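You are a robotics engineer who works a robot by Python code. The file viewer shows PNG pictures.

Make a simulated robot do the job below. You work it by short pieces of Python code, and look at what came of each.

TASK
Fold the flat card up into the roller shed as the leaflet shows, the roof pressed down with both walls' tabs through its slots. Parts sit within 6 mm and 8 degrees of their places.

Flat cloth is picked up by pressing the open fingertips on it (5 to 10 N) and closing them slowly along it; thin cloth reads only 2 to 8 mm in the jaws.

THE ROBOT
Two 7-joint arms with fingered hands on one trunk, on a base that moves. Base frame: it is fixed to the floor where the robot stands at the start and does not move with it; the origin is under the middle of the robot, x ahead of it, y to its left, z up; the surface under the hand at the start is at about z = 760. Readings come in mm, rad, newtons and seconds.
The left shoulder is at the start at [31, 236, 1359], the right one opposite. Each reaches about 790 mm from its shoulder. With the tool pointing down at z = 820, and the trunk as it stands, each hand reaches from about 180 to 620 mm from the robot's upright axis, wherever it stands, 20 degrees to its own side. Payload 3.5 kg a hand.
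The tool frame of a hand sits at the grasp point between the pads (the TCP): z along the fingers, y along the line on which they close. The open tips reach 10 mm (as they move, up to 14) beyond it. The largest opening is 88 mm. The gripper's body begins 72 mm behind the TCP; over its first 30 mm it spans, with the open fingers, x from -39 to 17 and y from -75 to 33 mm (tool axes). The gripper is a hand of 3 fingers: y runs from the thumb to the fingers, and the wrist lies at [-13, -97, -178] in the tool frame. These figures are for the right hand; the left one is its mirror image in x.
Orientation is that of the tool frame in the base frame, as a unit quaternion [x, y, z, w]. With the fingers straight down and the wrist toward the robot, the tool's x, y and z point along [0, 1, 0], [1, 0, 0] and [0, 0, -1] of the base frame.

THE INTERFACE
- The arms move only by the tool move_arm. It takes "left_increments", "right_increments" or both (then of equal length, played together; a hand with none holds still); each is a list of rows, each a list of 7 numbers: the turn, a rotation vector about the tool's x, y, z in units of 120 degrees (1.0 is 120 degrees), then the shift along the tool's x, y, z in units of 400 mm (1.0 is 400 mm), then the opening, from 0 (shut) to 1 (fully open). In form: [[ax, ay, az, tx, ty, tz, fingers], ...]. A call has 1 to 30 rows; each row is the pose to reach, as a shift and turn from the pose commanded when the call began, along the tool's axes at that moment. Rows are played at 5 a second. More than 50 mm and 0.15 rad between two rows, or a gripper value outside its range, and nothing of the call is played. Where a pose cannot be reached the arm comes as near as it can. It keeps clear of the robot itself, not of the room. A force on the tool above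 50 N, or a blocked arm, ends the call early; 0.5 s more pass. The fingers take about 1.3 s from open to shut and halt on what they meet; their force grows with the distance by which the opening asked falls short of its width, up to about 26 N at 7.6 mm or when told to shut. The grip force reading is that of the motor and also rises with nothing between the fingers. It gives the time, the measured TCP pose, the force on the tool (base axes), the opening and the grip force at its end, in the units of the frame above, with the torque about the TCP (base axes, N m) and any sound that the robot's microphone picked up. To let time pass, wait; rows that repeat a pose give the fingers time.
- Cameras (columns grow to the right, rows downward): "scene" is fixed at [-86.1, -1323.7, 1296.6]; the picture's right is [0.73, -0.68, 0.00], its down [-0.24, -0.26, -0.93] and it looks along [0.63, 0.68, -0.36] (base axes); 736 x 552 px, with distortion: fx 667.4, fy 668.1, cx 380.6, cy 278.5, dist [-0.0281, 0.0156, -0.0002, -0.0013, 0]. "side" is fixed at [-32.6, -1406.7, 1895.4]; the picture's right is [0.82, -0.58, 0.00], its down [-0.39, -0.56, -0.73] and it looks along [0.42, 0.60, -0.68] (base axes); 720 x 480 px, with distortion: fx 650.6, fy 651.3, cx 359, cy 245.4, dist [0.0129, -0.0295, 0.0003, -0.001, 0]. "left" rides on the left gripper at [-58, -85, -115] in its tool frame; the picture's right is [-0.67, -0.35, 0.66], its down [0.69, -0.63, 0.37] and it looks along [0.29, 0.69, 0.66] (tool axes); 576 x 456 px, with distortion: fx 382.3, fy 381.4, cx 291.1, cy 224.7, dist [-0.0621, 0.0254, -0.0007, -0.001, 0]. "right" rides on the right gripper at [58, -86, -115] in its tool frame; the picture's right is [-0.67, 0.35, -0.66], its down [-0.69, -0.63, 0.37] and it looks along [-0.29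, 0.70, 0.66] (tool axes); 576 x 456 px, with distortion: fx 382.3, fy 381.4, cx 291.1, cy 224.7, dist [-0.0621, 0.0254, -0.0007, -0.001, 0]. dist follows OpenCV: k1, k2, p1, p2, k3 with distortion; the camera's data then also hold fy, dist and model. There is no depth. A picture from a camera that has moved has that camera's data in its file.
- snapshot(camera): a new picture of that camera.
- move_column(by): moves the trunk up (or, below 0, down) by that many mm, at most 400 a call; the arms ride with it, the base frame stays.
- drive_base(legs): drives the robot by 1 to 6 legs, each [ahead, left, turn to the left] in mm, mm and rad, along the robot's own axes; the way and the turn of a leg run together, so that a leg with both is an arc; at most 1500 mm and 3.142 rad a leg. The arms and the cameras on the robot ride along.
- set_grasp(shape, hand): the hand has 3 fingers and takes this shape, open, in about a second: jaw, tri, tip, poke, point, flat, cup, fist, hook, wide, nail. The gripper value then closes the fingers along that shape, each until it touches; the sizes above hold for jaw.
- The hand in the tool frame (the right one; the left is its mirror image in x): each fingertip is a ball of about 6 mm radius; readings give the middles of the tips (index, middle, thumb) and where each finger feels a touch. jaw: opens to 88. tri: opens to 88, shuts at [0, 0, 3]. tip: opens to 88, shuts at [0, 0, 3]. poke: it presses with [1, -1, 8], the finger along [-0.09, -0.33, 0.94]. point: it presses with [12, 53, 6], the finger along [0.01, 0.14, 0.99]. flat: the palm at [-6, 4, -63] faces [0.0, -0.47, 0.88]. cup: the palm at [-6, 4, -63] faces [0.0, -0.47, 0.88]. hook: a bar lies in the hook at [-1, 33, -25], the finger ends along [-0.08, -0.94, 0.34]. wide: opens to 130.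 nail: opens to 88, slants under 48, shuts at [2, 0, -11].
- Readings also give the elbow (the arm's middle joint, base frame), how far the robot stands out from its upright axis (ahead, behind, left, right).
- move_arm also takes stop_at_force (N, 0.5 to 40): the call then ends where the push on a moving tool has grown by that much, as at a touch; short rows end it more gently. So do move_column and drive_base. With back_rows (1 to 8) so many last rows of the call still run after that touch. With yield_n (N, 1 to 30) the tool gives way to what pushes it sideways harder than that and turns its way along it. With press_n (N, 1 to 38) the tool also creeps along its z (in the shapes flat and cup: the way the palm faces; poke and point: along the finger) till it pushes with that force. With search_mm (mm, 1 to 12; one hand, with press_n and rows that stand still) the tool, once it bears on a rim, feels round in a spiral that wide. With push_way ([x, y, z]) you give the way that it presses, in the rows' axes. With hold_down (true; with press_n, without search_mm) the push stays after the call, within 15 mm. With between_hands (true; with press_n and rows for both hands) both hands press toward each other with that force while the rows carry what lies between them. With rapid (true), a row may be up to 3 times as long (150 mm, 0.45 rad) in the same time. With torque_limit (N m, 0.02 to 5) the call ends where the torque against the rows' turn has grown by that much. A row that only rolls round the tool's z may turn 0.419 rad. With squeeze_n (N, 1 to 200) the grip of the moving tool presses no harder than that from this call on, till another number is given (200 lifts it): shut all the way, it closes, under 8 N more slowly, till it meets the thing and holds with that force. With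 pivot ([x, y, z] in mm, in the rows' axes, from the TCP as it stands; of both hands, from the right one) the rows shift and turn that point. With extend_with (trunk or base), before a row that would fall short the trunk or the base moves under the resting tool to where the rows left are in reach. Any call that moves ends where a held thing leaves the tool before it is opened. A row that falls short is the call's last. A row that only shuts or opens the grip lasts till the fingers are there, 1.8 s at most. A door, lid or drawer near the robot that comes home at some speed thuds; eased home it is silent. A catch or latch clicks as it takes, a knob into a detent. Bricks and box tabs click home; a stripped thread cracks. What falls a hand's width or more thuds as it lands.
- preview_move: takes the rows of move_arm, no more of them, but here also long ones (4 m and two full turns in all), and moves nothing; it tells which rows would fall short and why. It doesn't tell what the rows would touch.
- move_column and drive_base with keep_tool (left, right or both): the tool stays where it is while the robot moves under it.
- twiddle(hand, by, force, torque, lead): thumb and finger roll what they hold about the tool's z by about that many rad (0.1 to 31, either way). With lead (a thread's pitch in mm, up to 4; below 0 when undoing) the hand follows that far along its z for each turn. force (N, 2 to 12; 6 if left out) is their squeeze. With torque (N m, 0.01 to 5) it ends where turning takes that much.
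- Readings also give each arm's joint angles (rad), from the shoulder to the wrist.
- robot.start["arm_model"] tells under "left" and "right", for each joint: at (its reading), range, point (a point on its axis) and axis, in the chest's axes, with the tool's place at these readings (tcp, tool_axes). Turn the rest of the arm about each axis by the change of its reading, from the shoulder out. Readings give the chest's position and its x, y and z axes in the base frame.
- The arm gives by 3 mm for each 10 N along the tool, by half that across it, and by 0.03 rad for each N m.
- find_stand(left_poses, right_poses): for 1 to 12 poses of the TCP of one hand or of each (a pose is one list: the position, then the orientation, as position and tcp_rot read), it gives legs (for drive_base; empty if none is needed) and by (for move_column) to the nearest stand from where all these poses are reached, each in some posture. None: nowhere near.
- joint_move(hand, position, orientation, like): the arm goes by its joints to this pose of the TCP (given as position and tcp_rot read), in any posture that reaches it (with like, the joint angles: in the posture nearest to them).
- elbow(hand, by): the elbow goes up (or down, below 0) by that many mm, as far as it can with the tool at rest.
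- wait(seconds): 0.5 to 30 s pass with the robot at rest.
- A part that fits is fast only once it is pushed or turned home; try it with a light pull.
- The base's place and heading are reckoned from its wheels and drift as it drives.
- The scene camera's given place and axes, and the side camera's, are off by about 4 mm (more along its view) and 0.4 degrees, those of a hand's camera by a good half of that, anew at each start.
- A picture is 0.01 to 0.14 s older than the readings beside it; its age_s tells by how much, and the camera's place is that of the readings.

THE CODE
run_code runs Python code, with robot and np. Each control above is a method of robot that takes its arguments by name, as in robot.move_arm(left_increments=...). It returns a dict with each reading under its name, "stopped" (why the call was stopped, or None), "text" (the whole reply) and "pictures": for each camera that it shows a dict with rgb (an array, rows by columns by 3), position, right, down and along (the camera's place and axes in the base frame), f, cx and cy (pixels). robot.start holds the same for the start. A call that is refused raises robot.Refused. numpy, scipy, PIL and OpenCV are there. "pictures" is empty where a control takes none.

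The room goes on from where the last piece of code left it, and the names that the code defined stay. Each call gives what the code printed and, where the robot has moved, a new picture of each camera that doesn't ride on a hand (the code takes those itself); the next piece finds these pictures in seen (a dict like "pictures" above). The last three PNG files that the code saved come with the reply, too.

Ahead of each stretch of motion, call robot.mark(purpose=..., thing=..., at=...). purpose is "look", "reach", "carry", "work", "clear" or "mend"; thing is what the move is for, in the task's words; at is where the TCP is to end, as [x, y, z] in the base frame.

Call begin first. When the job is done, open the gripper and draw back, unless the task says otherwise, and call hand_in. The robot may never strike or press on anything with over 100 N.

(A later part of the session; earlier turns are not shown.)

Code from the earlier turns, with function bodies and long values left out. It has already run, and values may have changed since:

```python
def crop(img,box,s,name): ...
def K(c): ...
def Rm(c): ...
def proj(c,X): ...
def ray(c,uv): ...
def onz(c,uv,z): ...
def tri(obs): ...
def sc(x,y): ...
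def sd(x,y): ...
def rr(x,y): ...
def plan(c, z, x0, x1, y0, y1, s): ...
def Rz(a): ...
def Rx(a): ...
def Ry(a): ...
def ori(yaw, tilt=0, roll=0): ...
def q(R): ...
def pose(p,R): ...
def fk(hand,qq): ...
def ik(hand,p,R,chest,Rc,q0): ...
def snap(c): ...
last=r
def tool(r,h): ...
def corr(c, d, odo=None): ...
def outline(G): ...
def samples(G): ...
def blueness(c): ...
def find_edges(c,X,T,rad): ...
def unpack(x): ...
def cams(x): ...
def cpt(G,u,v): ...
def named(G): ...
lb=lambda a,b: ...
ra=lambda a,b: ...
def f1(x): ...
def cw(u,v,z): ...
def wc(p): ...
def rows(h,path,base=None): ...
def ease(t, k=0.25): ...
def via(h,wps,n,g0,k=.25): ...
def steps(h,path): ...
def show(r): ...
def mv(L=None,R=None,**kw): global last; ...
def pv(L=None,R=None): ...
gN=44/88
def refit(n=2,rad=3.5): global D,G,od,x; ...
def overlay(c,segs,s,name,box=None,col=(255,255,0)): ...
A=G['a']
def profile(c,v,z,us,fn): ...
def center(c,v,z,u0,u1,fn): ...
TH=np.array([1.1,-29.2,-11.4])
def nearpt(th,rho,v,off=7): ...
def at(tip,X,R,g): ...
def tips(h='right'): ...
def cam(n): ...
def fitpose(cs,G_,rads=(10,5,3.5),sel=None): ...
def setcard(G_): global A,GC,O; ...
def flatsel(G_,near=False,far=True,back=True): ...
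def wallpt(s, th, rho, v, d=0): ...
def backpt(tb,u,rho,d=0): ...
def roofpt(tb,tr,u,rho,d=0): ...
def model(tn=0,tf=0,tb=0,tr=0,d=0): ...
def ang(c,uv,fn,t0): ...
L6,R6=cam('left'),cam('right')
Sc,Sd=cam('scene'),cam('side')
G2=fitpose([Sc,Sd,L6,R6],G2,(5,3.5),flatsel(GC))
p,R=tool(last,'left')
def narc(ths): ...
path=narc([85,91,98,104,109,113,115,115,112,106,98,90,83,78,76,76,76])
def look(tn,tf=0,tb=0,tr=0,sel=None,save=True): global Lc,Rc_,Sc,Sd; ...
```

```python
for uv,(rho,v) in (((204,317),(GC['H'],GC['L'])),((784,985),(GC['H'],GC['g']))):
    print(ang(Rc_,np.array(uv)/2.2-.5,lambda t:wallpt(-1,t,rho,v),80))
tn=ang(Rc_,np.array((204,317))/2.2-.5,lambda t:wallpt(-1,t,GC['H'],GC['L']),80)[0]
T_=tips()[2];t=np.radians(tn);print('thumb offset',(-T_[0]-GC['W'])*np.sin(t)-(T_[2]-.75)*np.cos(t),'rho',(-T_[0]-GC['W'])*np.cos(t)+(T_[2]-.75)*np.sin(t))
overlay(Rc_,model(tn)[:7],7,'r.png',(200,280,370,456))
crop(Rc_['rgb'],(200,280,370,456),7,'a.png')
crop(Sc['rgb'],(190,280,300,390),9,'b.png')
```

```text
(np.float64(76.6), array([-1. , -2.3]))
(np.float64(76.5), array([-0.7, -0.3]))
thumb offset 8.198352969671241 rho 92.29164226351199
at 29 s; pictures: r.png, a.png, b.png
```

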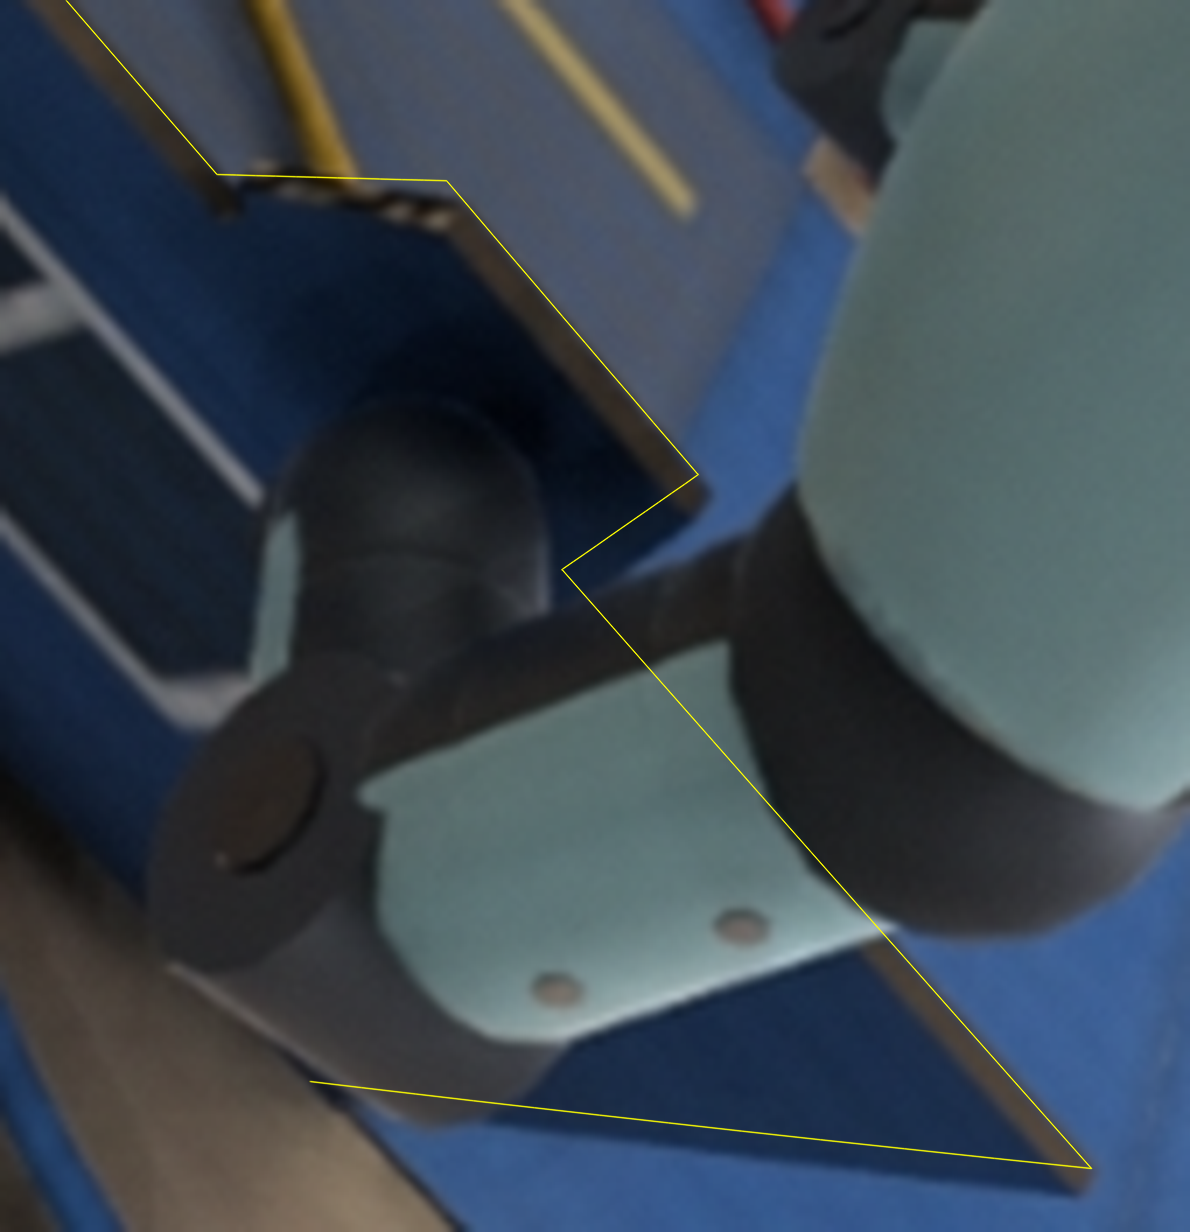

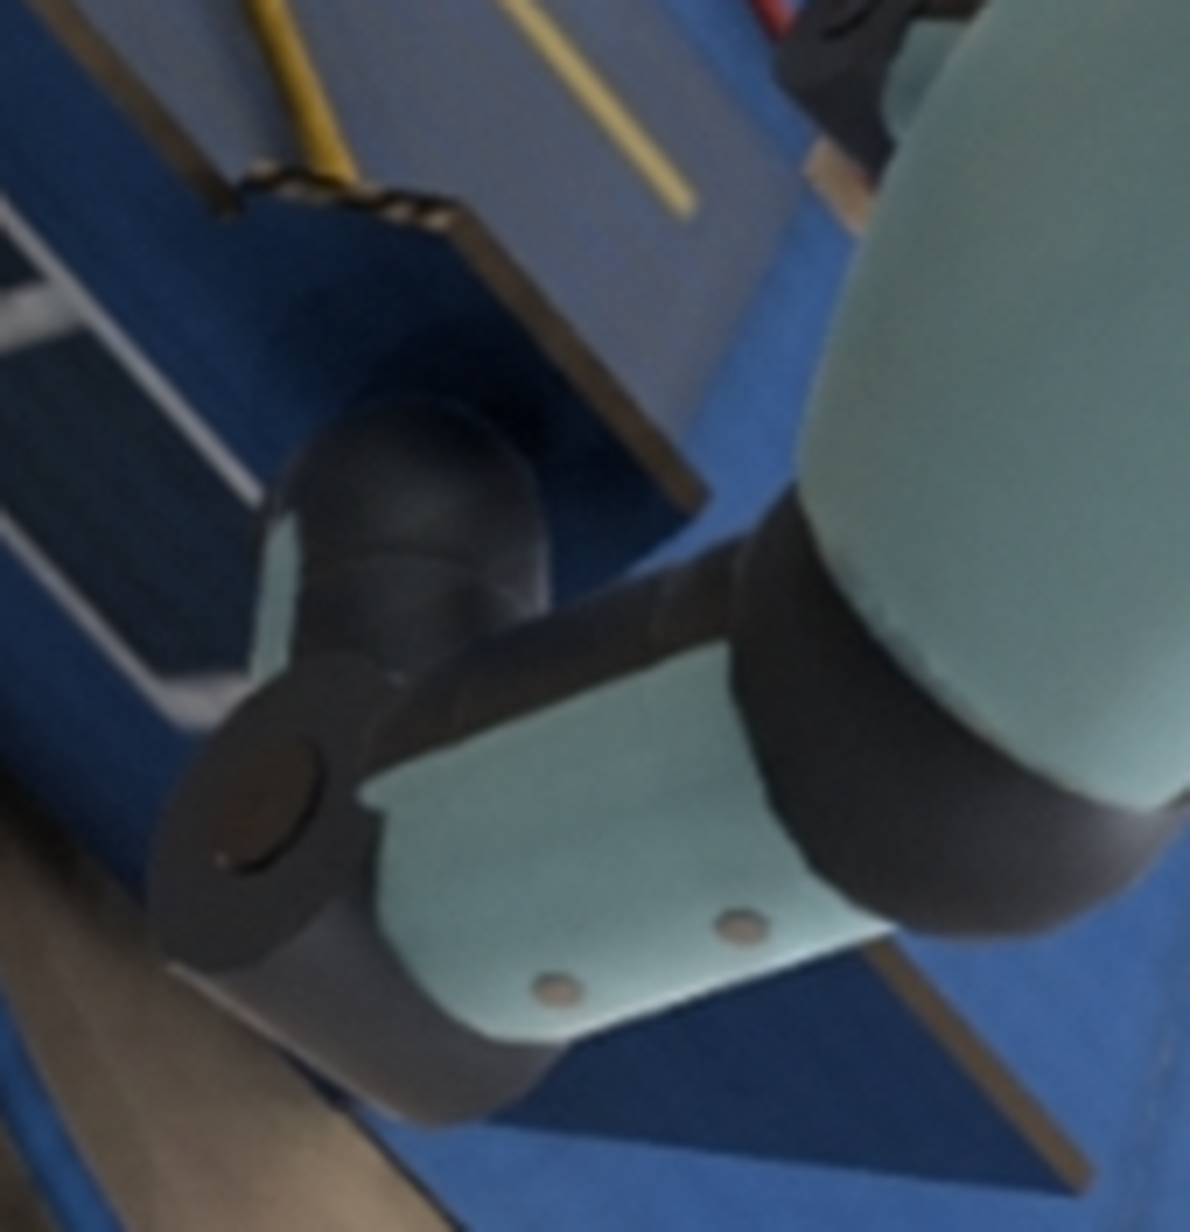

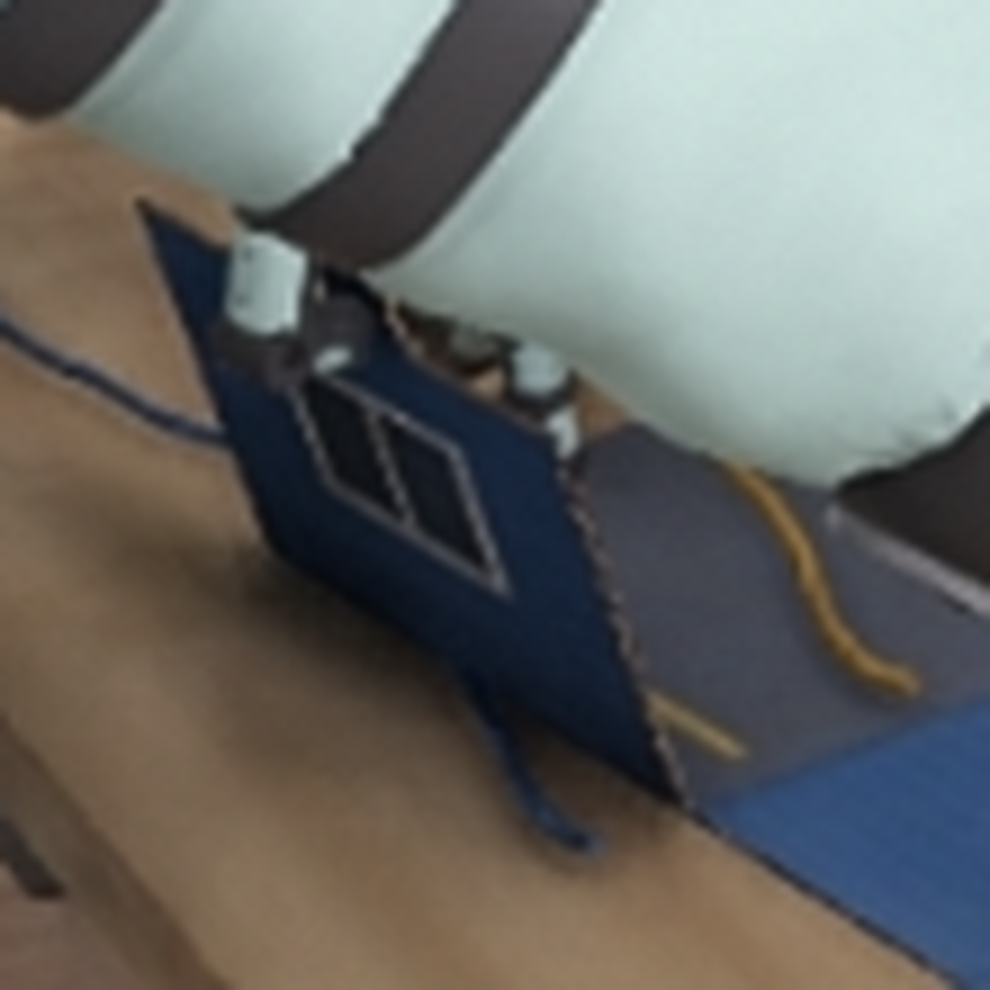

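```python
tipL=np.array([-1.4,0.3,2.3])
def lpress(n=5.5,d=(2,4,5,5,5,5)):
    p,R=tool(last,'left')
    mv(L=[(p+[0,0,-k],R,0) for k in d],press_n=n,hold_down=True,push_way=(R.T@[0,0,-1.]).tolist())
RL2=Rz(A)@Ry(4)@ori(-80,28)
p,R=tool(last,'left')
Lp=via('left',[(p+[1,0,9],R,0),at(tipL,cw(15,138,14),RL2,0)],6,0)
pv(L=Lp)
robot.mark(purpose="work",thing="floor of the card (hold it down)",at=(cw(15,138,8)-RL2@tipL).tolist())
mv(L=Lp)
print(tips('left'))
lpress()
print(tips('left'))
look(76.5,sel=flatsel(GC))
```

```text
[5.375, 0.038]
every row is in reach
left fingertips at the last pose, as now bent (base frame): [[515.0, -348.0, 769.0], [522.0, -326.0, 804.0], [511.0, -331.0, 801.0]]
t 31.0 stopped None
left card [ 15.  139.8  12.5] F [-0.2, 0.3, 0.1] T [0.01, -0.01, 0.0] w 0.0 0.1 [[-2.0, -1.6, 1.1], [6.8, -1.9, -39.2], [-5.2, -3.7, -34.4]] elbow [403.1, -14.6, 1098.7]
right card [-58.4  65.9  82.2] F [0.4, 0.6, 0.3] T [0.03, 0.01, 0.01] w 44.5 0.0 [[1.1, 28.5, -9.5], [-8.1, -3.1, -40.1], [1.2, -29.5, -11.0]] elbow [349.2, -742.1, 973.6]
left_joint angles: [1.395, 0.801, -1.97, 1.566, 0.62, 0.482, 0.438]
right_joint angles: [0.923, 0.627, -1.288, 2.313, 0.822, -2.094, 2.187]
left joints allow a turn about the tool's z of: [3.665, -0.349]
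[array([ 12.7, 140.4,  11. ]), array([ 20.9, 160.4,  46.1]), array([  8.8, 157.8,  41.9])]
t 32.4 stopped None
left card [ 15.1 140.7   9. ] F [-1.3, -0.2, 3.8] T [0.01, 0.03, 0.01] w 0.0 0.1 [[-2.0, -1.6, 1.1], [6.8, -1.9, -39.2], [-5.2, -3.7, -34.4]] elbow [399.8, -18.2, 1096.9]
right card [-58.5  65.8  82.1] F [0.2, -0.6, 0.3] T [0.0, -0.05, 0.04] w 44.5 0.1 [[1.1, 28.5, -9.5], [-8.1, -3.1, -40.1], [1.2, -29.5, -11.0]] elbow [353.6, -739.5, 976.2]
left_mean force: [-1.11, 0.39, 7.86]
left_still pressing with: 5.5
left_touch: [[-2.1, -2.1, 6.1], -, -]
left_joint angles: [1.384, 0.794, -1.969, 1.55, 0.614, 0.49, 0.436]
right_mean force: [0.01, -0.13, -0.19]
right_joint angles: [0.925, 0.627, -1.288, 2.311, 0.822, -2.093, 2.185]
left joints allow a turn about the tool's z of: [3.665, -0.349]
[array([ 12.8, 141.3,   7.5]), array([ 20.9, 161.4,  42.6]), array([  8.9, 158.7,  38.4])]
[147, 139] [500.51, -486.45, -0.06] 0.06
[147, 140] [500.47, -486.47, -0.05] 0.02
[147, 140, 46, 36] [501.2, -486.48, -0.21] 0.16
[145, 140, 41, 36] [501.16, -486.48, -0.21] 0.2
at 32 s; pictures: scene, side, l.png, r.png
```

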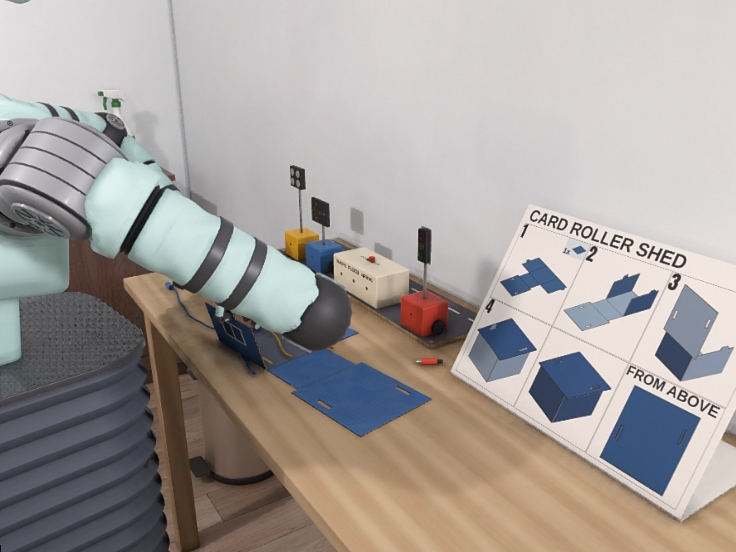

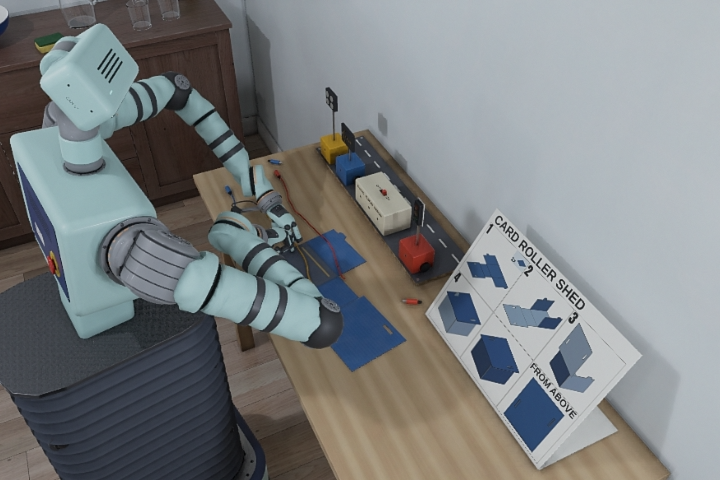

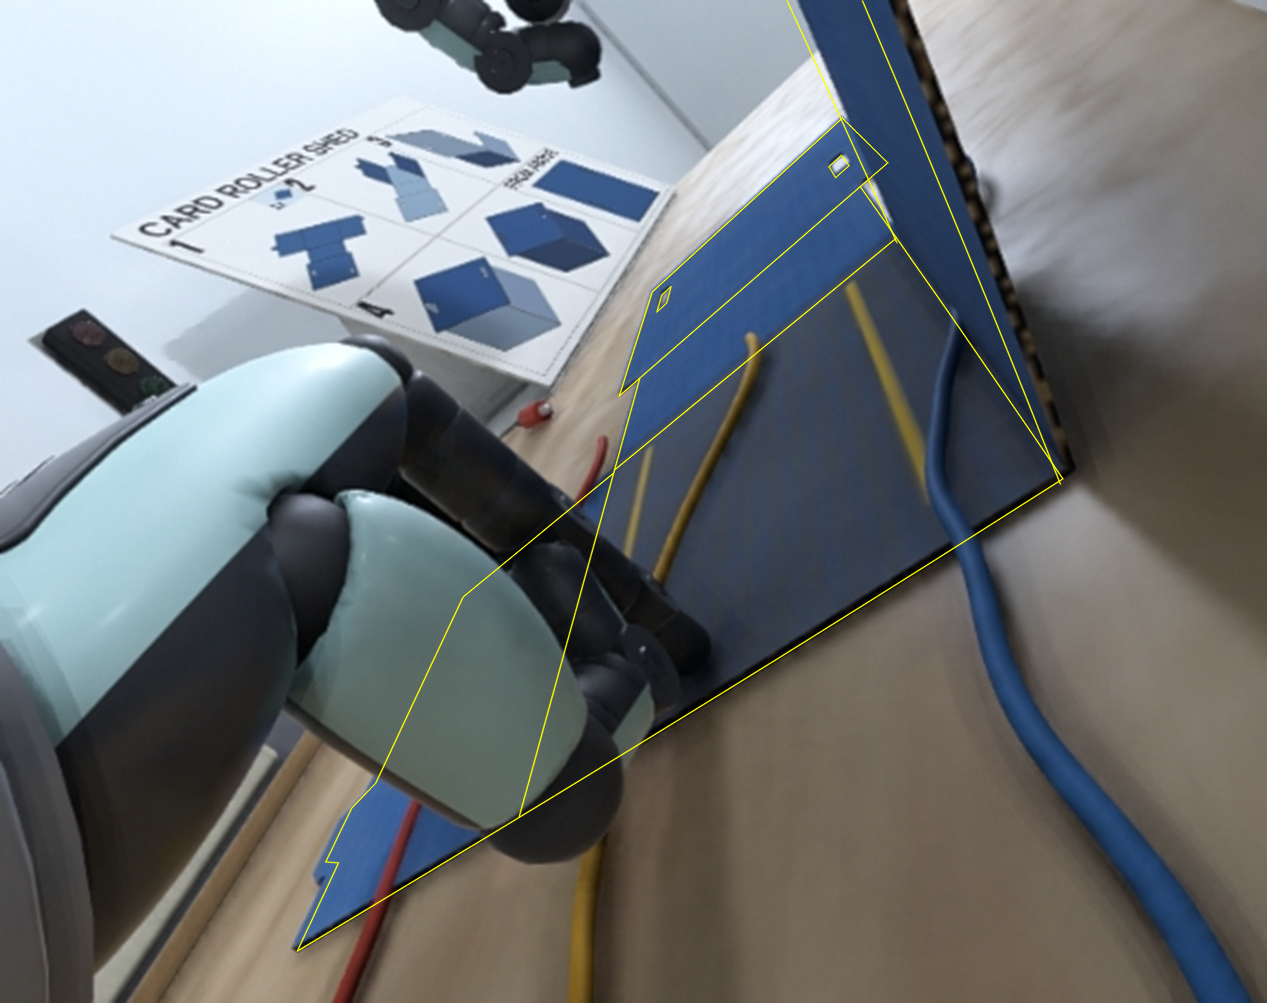

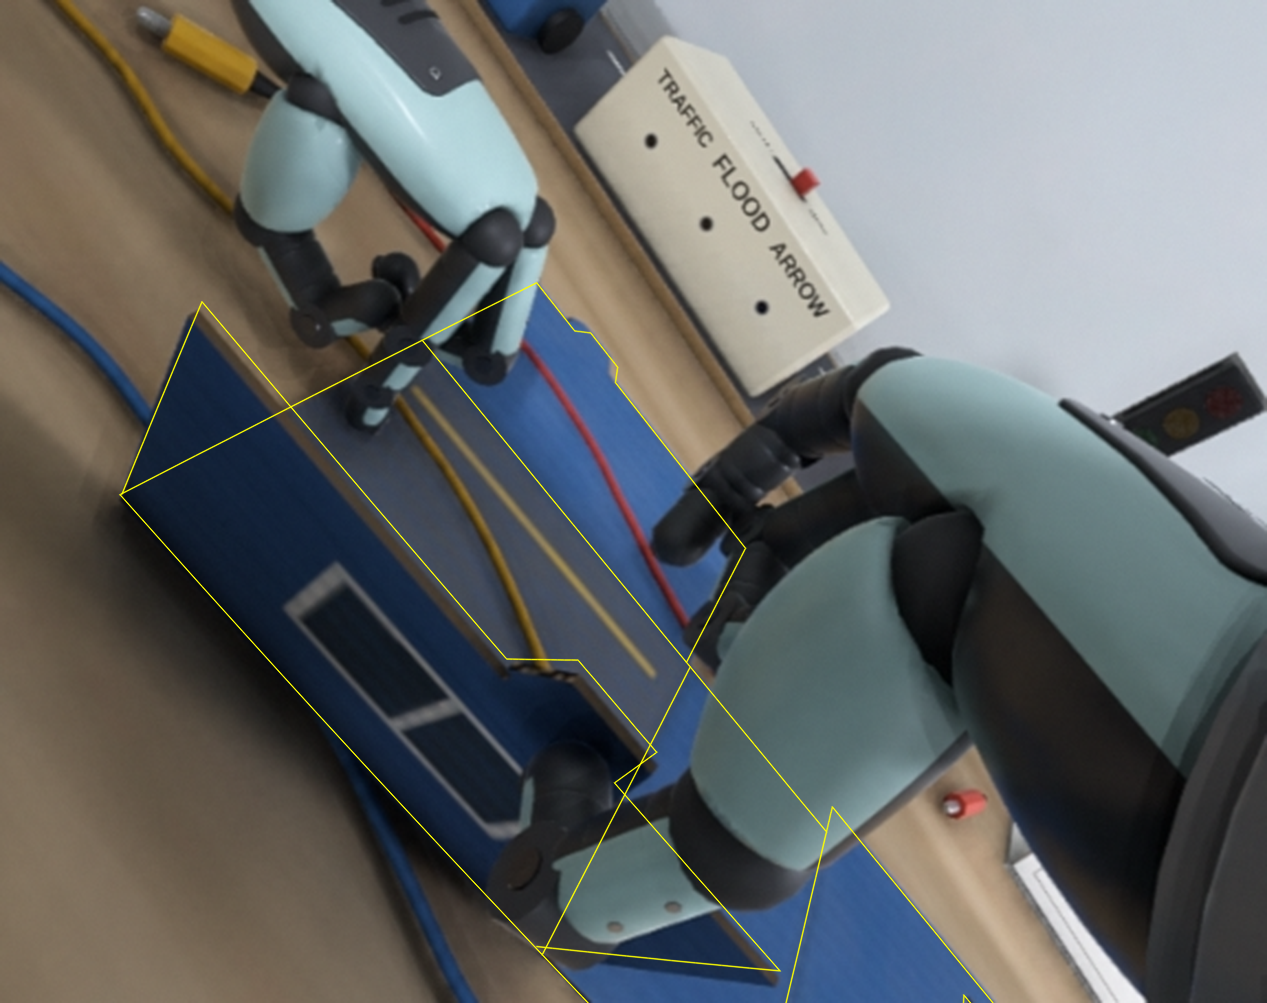

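```python
def narc(ths):
    return [at(TH,nearpt(th,np.interp(th,[40,70],[94,92]),63,7),ori(A+10,np.interp(th,[80,130],[9,2])),gN) for th in ths]
path=narc([72,66,60,55,52])
robot.mark(purpose="look",thing="near wall's spring-back",at=path[-1][0].tolist())
mv(R=path)
look(70,sel=flatsel(GC));print(tips())
```

```text
t 33.8 stopped None
left card [ 13.7 139.1   9. ] F [-1.0, 0.5, 6.4] T [-0.02, 0.04, -0.01] w 0.0 0.1 [[-2.0, -1.6, 1.1], [6.8, -1.9, -39.2], [-5.2, -3.7, -34.4]] elbow [399.8, -18.2, 1096.9]
right card [-93.5  68.2  62.4] F [0.2, 0.5, -0.5] T [0.0, -0.01, 0.02] w 44.5 0.1 [[1.1, 28.5, -9.5], [-8.1, -3.1, -40.1], [1.2, -29.5, -11.0]] elbow [331.7, -735.6, 953.7]
left_still pressing with: 5.5
left_touch: [[-1.3, -1.1, 6.4], -, -]
left_joint angles: [1.382, 0.791, -1.97, 1.545, 0.613, 0.494, 0.436]
right_joint angles: [0.848, 0.586, -1.367, 2.339, 0.726, -2.159, 2.239]
right joints allow a turn about the tool's z of: [0.873, -2.793]
[154, 140] [500.58, -486.51, -0.08] 0.06
[153, 140] [500.57, -486.52, -0.07] 0.03
[153, 140, 54, 55] [501.14, -486.56, -0.14] 0.18
[153, 141, 53, 55] [501.13, -486.58, -0.13] 0.22
[array([-67.3,  74.2,  76.3]), array([-101.1,   58.7,  101.5]), array([-124. ,   64.1,   68.6])]
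at 34 s; pictures: scene, side, l.png, r.png
```

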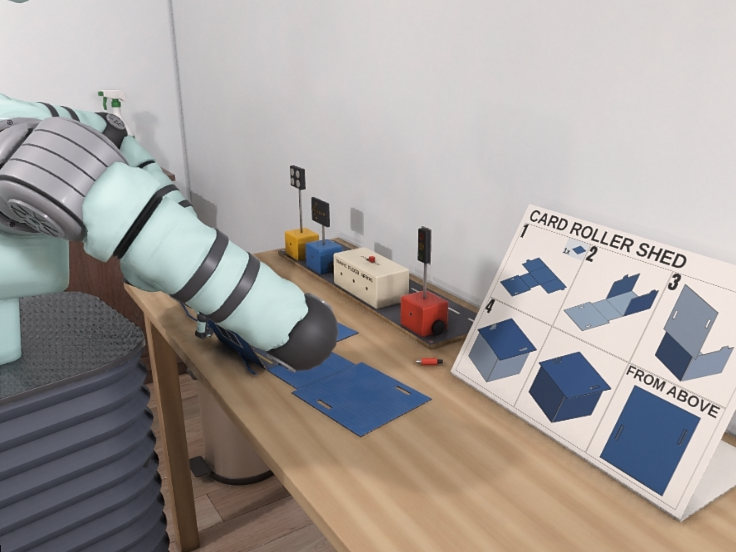

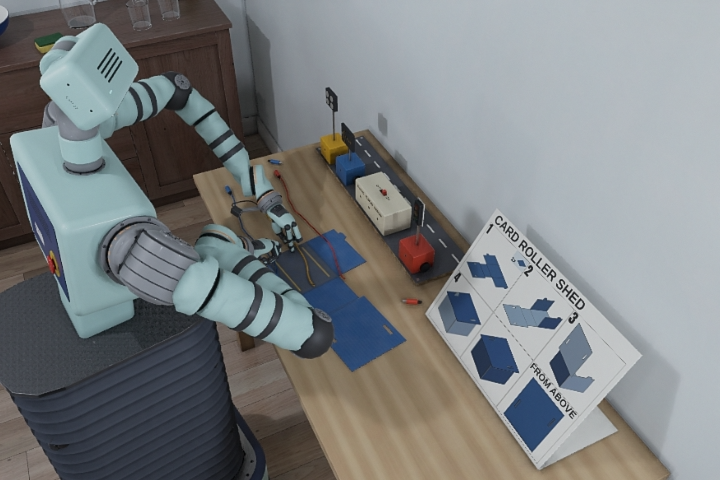

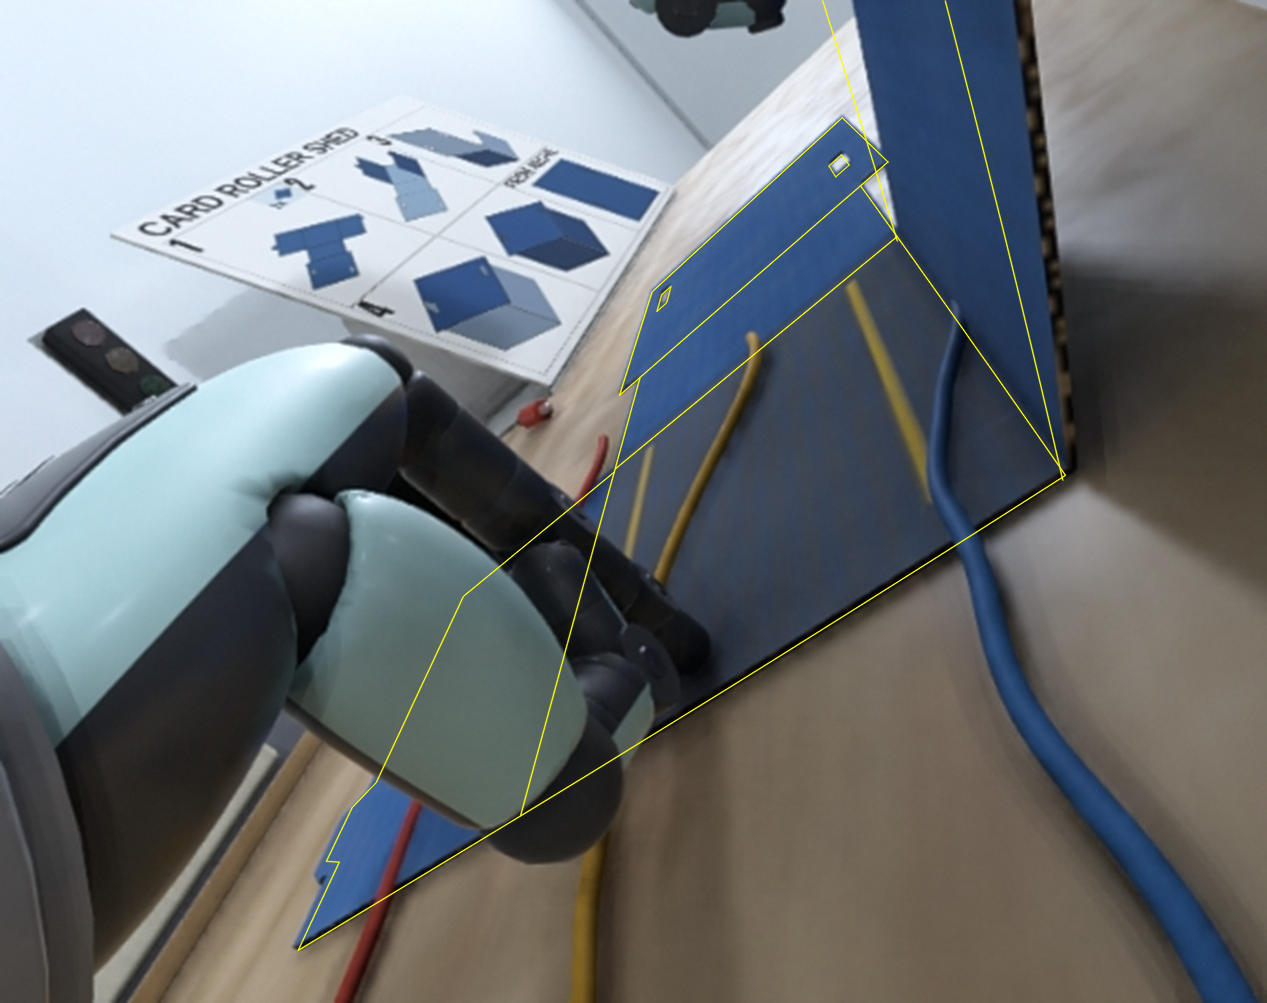

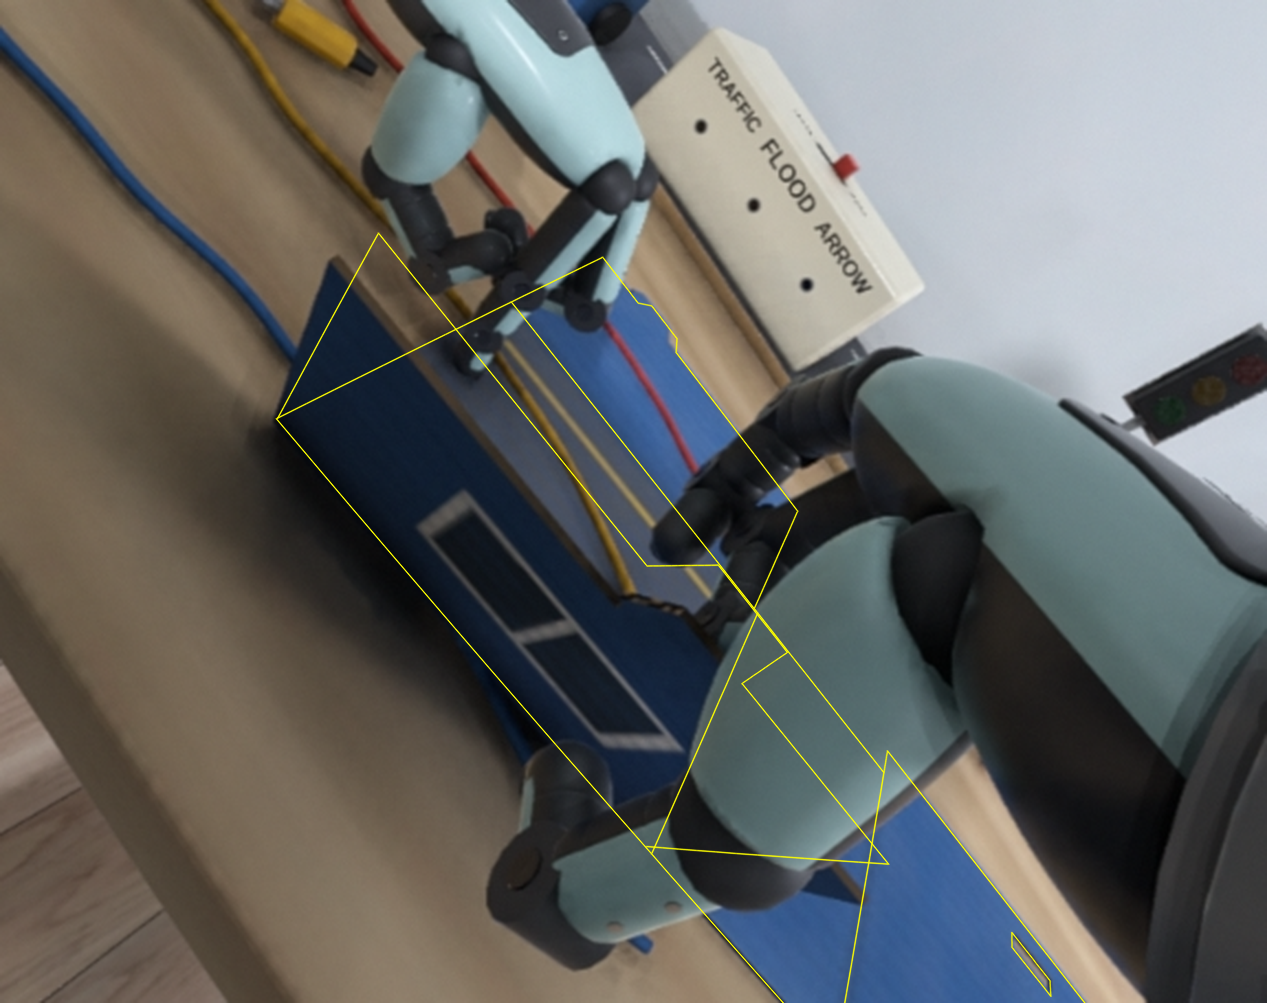

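```python
print(ang(Rc_,np.array((336,257))/2.2-.5,lambda t:wallpt(-1,t,GC['H'],GC['L']),70))
p,R=tool(last,'right')
path=[(p+np.array(d),R,gN) for d in ((3,0,3),(7,0,10),(11,0,18),(13,0,24),(13,0,25))]
robot.mark(purpose="look",thing="near wall's spring-back",at=path[-1][0].tolist())
mv(R=path)
look(70,sel=flatsel(GC));print(tips())
```

```text
(np.float64(64.0), array([-0.3, -0.6]))
t 35.3 stopped None
left card [ 15.2 139.2   6.9] F [-0.4, 1.4, 3.8] T [-0.01, 0.01, 0.02] w 0.0 0.1 [[-0.7, 3.6, 4.3], [6.8, -1.9, -39.2], [-5.2, -3.7, -34.4]] elbow [399.8, -18.2, 1096.9]
right card [-80.5  69.1  87.2] F [-0.4, 0.2, 0.5] T [0.01, -0.01, 0.01] w 44.5 0.0 [[1.1, 28.5, -9.5], [-8.1, -3.1, -40.1], [1.2, -29.5, -11.0]] elbow [346.3, -732.9, 961.2]
left_still pressing with: 5.5
left_touch: [[-0.1, 1.7, 6.5], -, -]
left_joint angles: [1.382, 0.792, -1.97, 1.546, 0.611, 0.494, 0.436]
right_joint angles: [0.887, 0.592, -1.29, 2.367, 0.84, -2.21, 2.234]
right joints allow a turn about the tool's z of: [0.873, -2.793]
[156, 145] [501.05, -489.87, -0.69] 0.06
[152, 140] [501.03, -489.87, -0.69] 0.03
[153, 140, 52, 37] [501.17, -489.96, -0.69] 0.08
[153, 141, 48, 37] [501.18, -489.98, -0.68] 0.05
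[array([-55.3,  77.7, 101.1]), array([-88.9,  61.8, 126.3]), array([-111.8,   67.1,   93.4])]
at 35 s; pictures: scene, side, l.png, r.png
```

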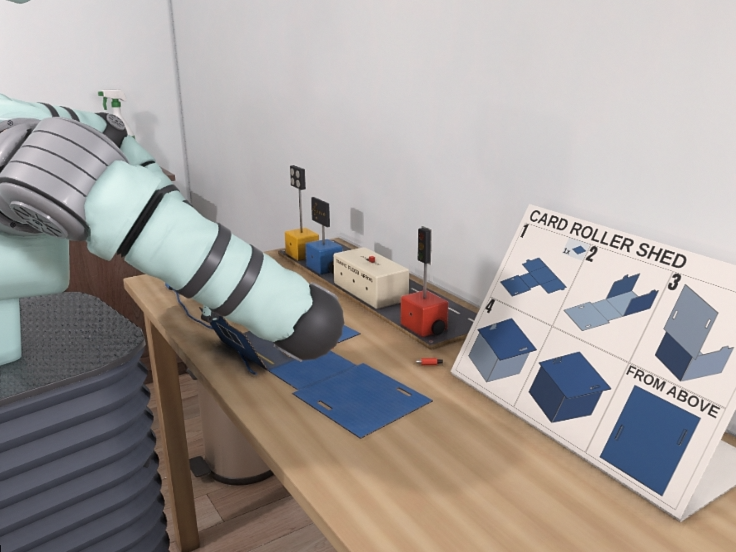

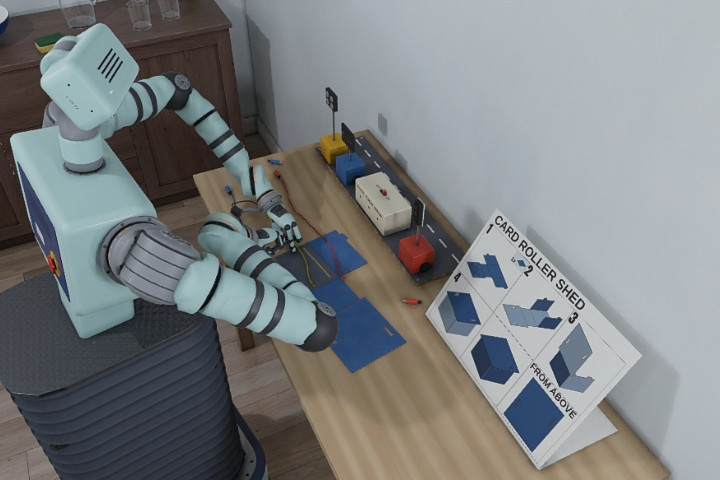

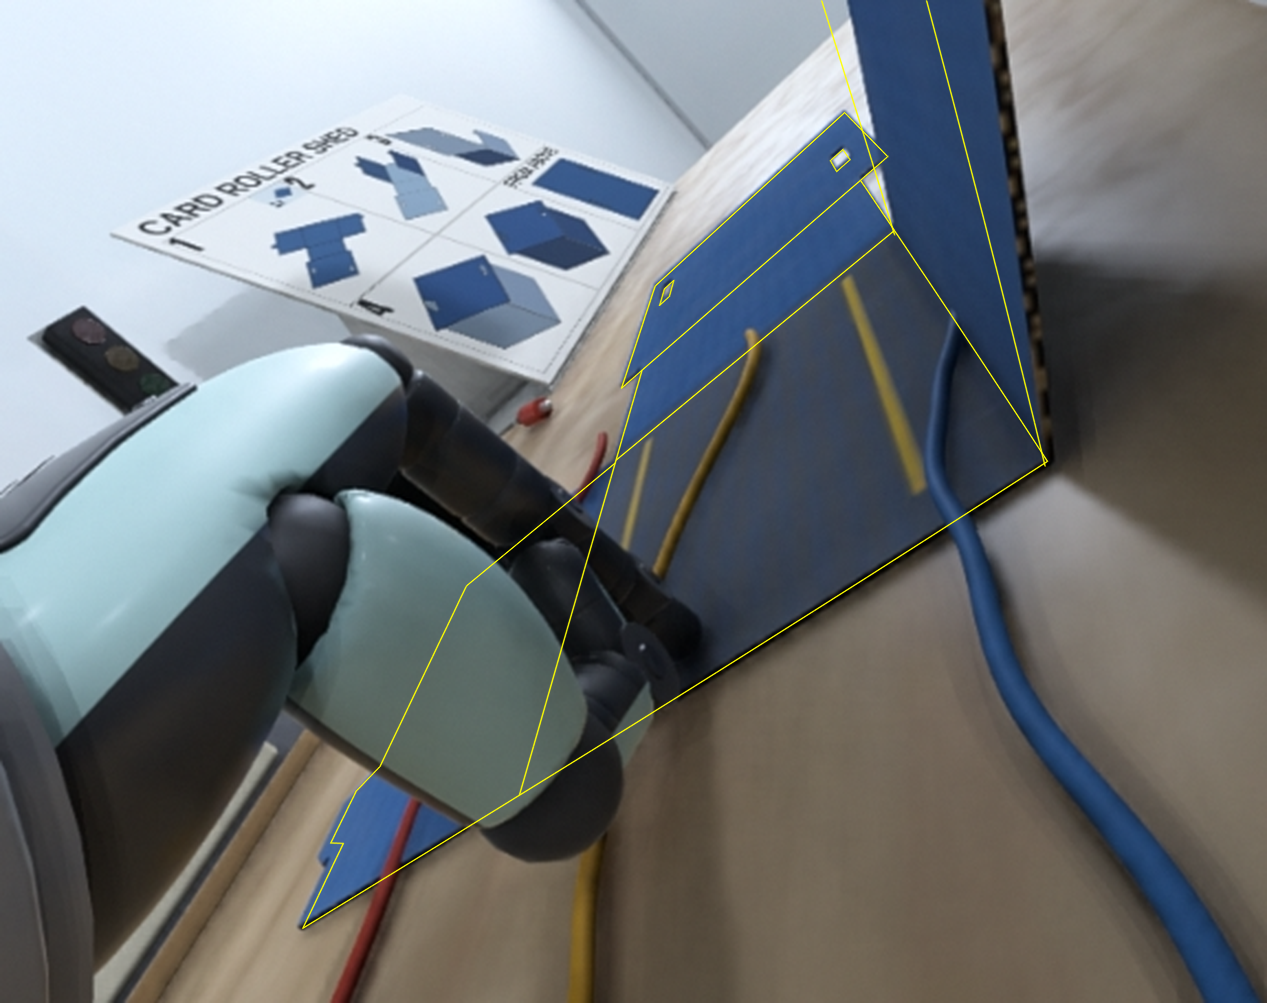

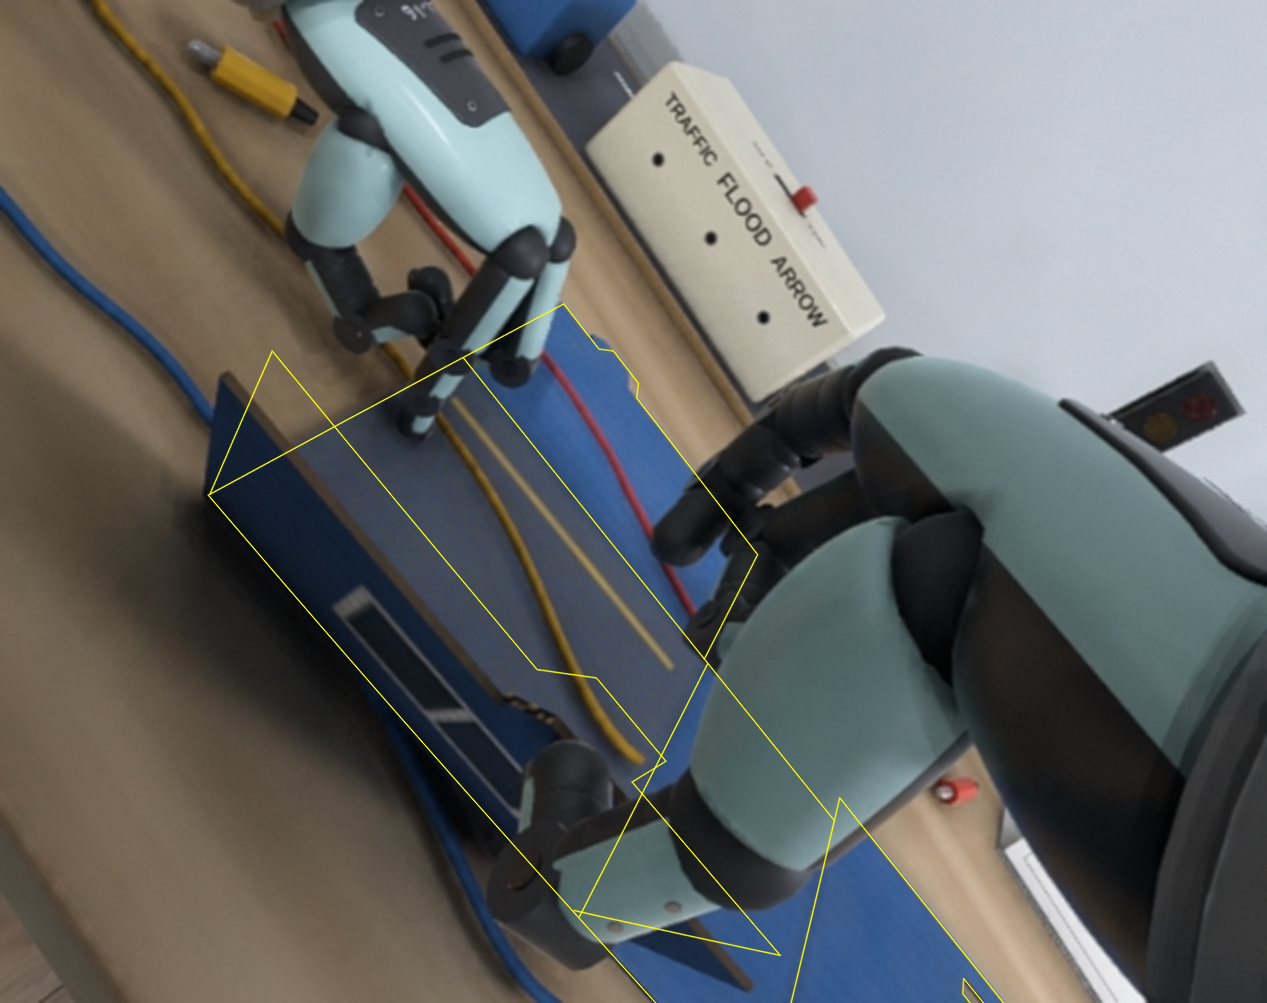

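```python
print(ang(Rc_,np.array((228,370))/2.2-.5,lambda t:wallpt(-1,t,GC['H'],GC['L']),70))
def narc(ths,rho=92):
    return [at(TH,nearpt(th,np.interp(th,[55,75],[95,rho]),63,7),ori(A+10,np.interp(th,[70,136],[12,0])),gN) for th in ths]
path=[at(TH,cw(-115,65,88),ori(A+10,10),gN)]+narc([61,67,76,86,96,106,115,123,129,133,136,136,136,136,136])
pv(R=path)
robot.mark(purpose="work",thing="near wall (overbend the crease)",at=path[-1][0].tolist())
mv(R=path)
look(136,sel=flatsel(GC));print(tips(),tips('left'))
```

```text
(np.float64(64.5), array([1.2, 2. ]))
[15.973, 0.035]
every row is in reach
right fingertips at the last pose, as now bent (base frame): [[561.0, -421.0, 829.0], [532.0, -434.0, 859.0], [505.0, -430.0, 830.0]]
t 38.7 stopped None
left card [ 13.6 142.3   6.8] F [1.7, -0.1, 5.5] T [-0.03, 0.08, 0.01] w 0.0 0.0 [[-0.8, 3.2, 3.6], [6.8, -1.9, -39.2], [-5.2, -3.7, -34.4]] elbow [401.6, -16.0, 1094.0]
right card [29.6 64.8 60.4] F [-0.8, 0.4, 1.2] T [-0.02, 0.04, -0.03] w 43.7 0.1 [[1.1, 28.5, -9.5], [-8.1, -3.1, -40.1], [0.3, -27.8, -11.9]] elbow [380.4, -737.6, 1016.9]
left_mean force: [1.82, -0.04, 5.2]
left_still pressing with: 5.5
left_touch: [[-0.5, 2.1, 6.5], -, -]
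left_joint angles: [1.382, 0.794, -1.969, 1.548, 0.611, 0.492, 0.438]
right_mean force: [-1.11, -0.14, 1.75]
right_touch: [-, -, [-2.2, -26.0, -4.0]]
right_joint angles: [1.073, 0.651, -1.222, 1.953, 0.953, -1.684, 1.868]
right joints allow a turn about the tool's z of: [0.873, -5.236]
[175, 129] [501.49, -490.09, -0.49] 0.07
[175, 129] [501.49, -490.12, -0.49] 0.03
[175, 129, 11, 30] [501.51, -490.55, -0.5] 0.08
[175, 128, 7, 29] [501.51, -490.5, -0.5] 0.05
[array([57.3, 71.1, 70. ]), array([ 27.6,  56.8, 100.5]), array([ 1.9, 60.9, 72.2])] [array([ 13.6, 138.1,   5.1]), array([ 19.6, 163.6,  40.3]), array([  7.5, 160.9,  36.1])]
at 39 s; pictures: scene, side, l.png, r.png
```

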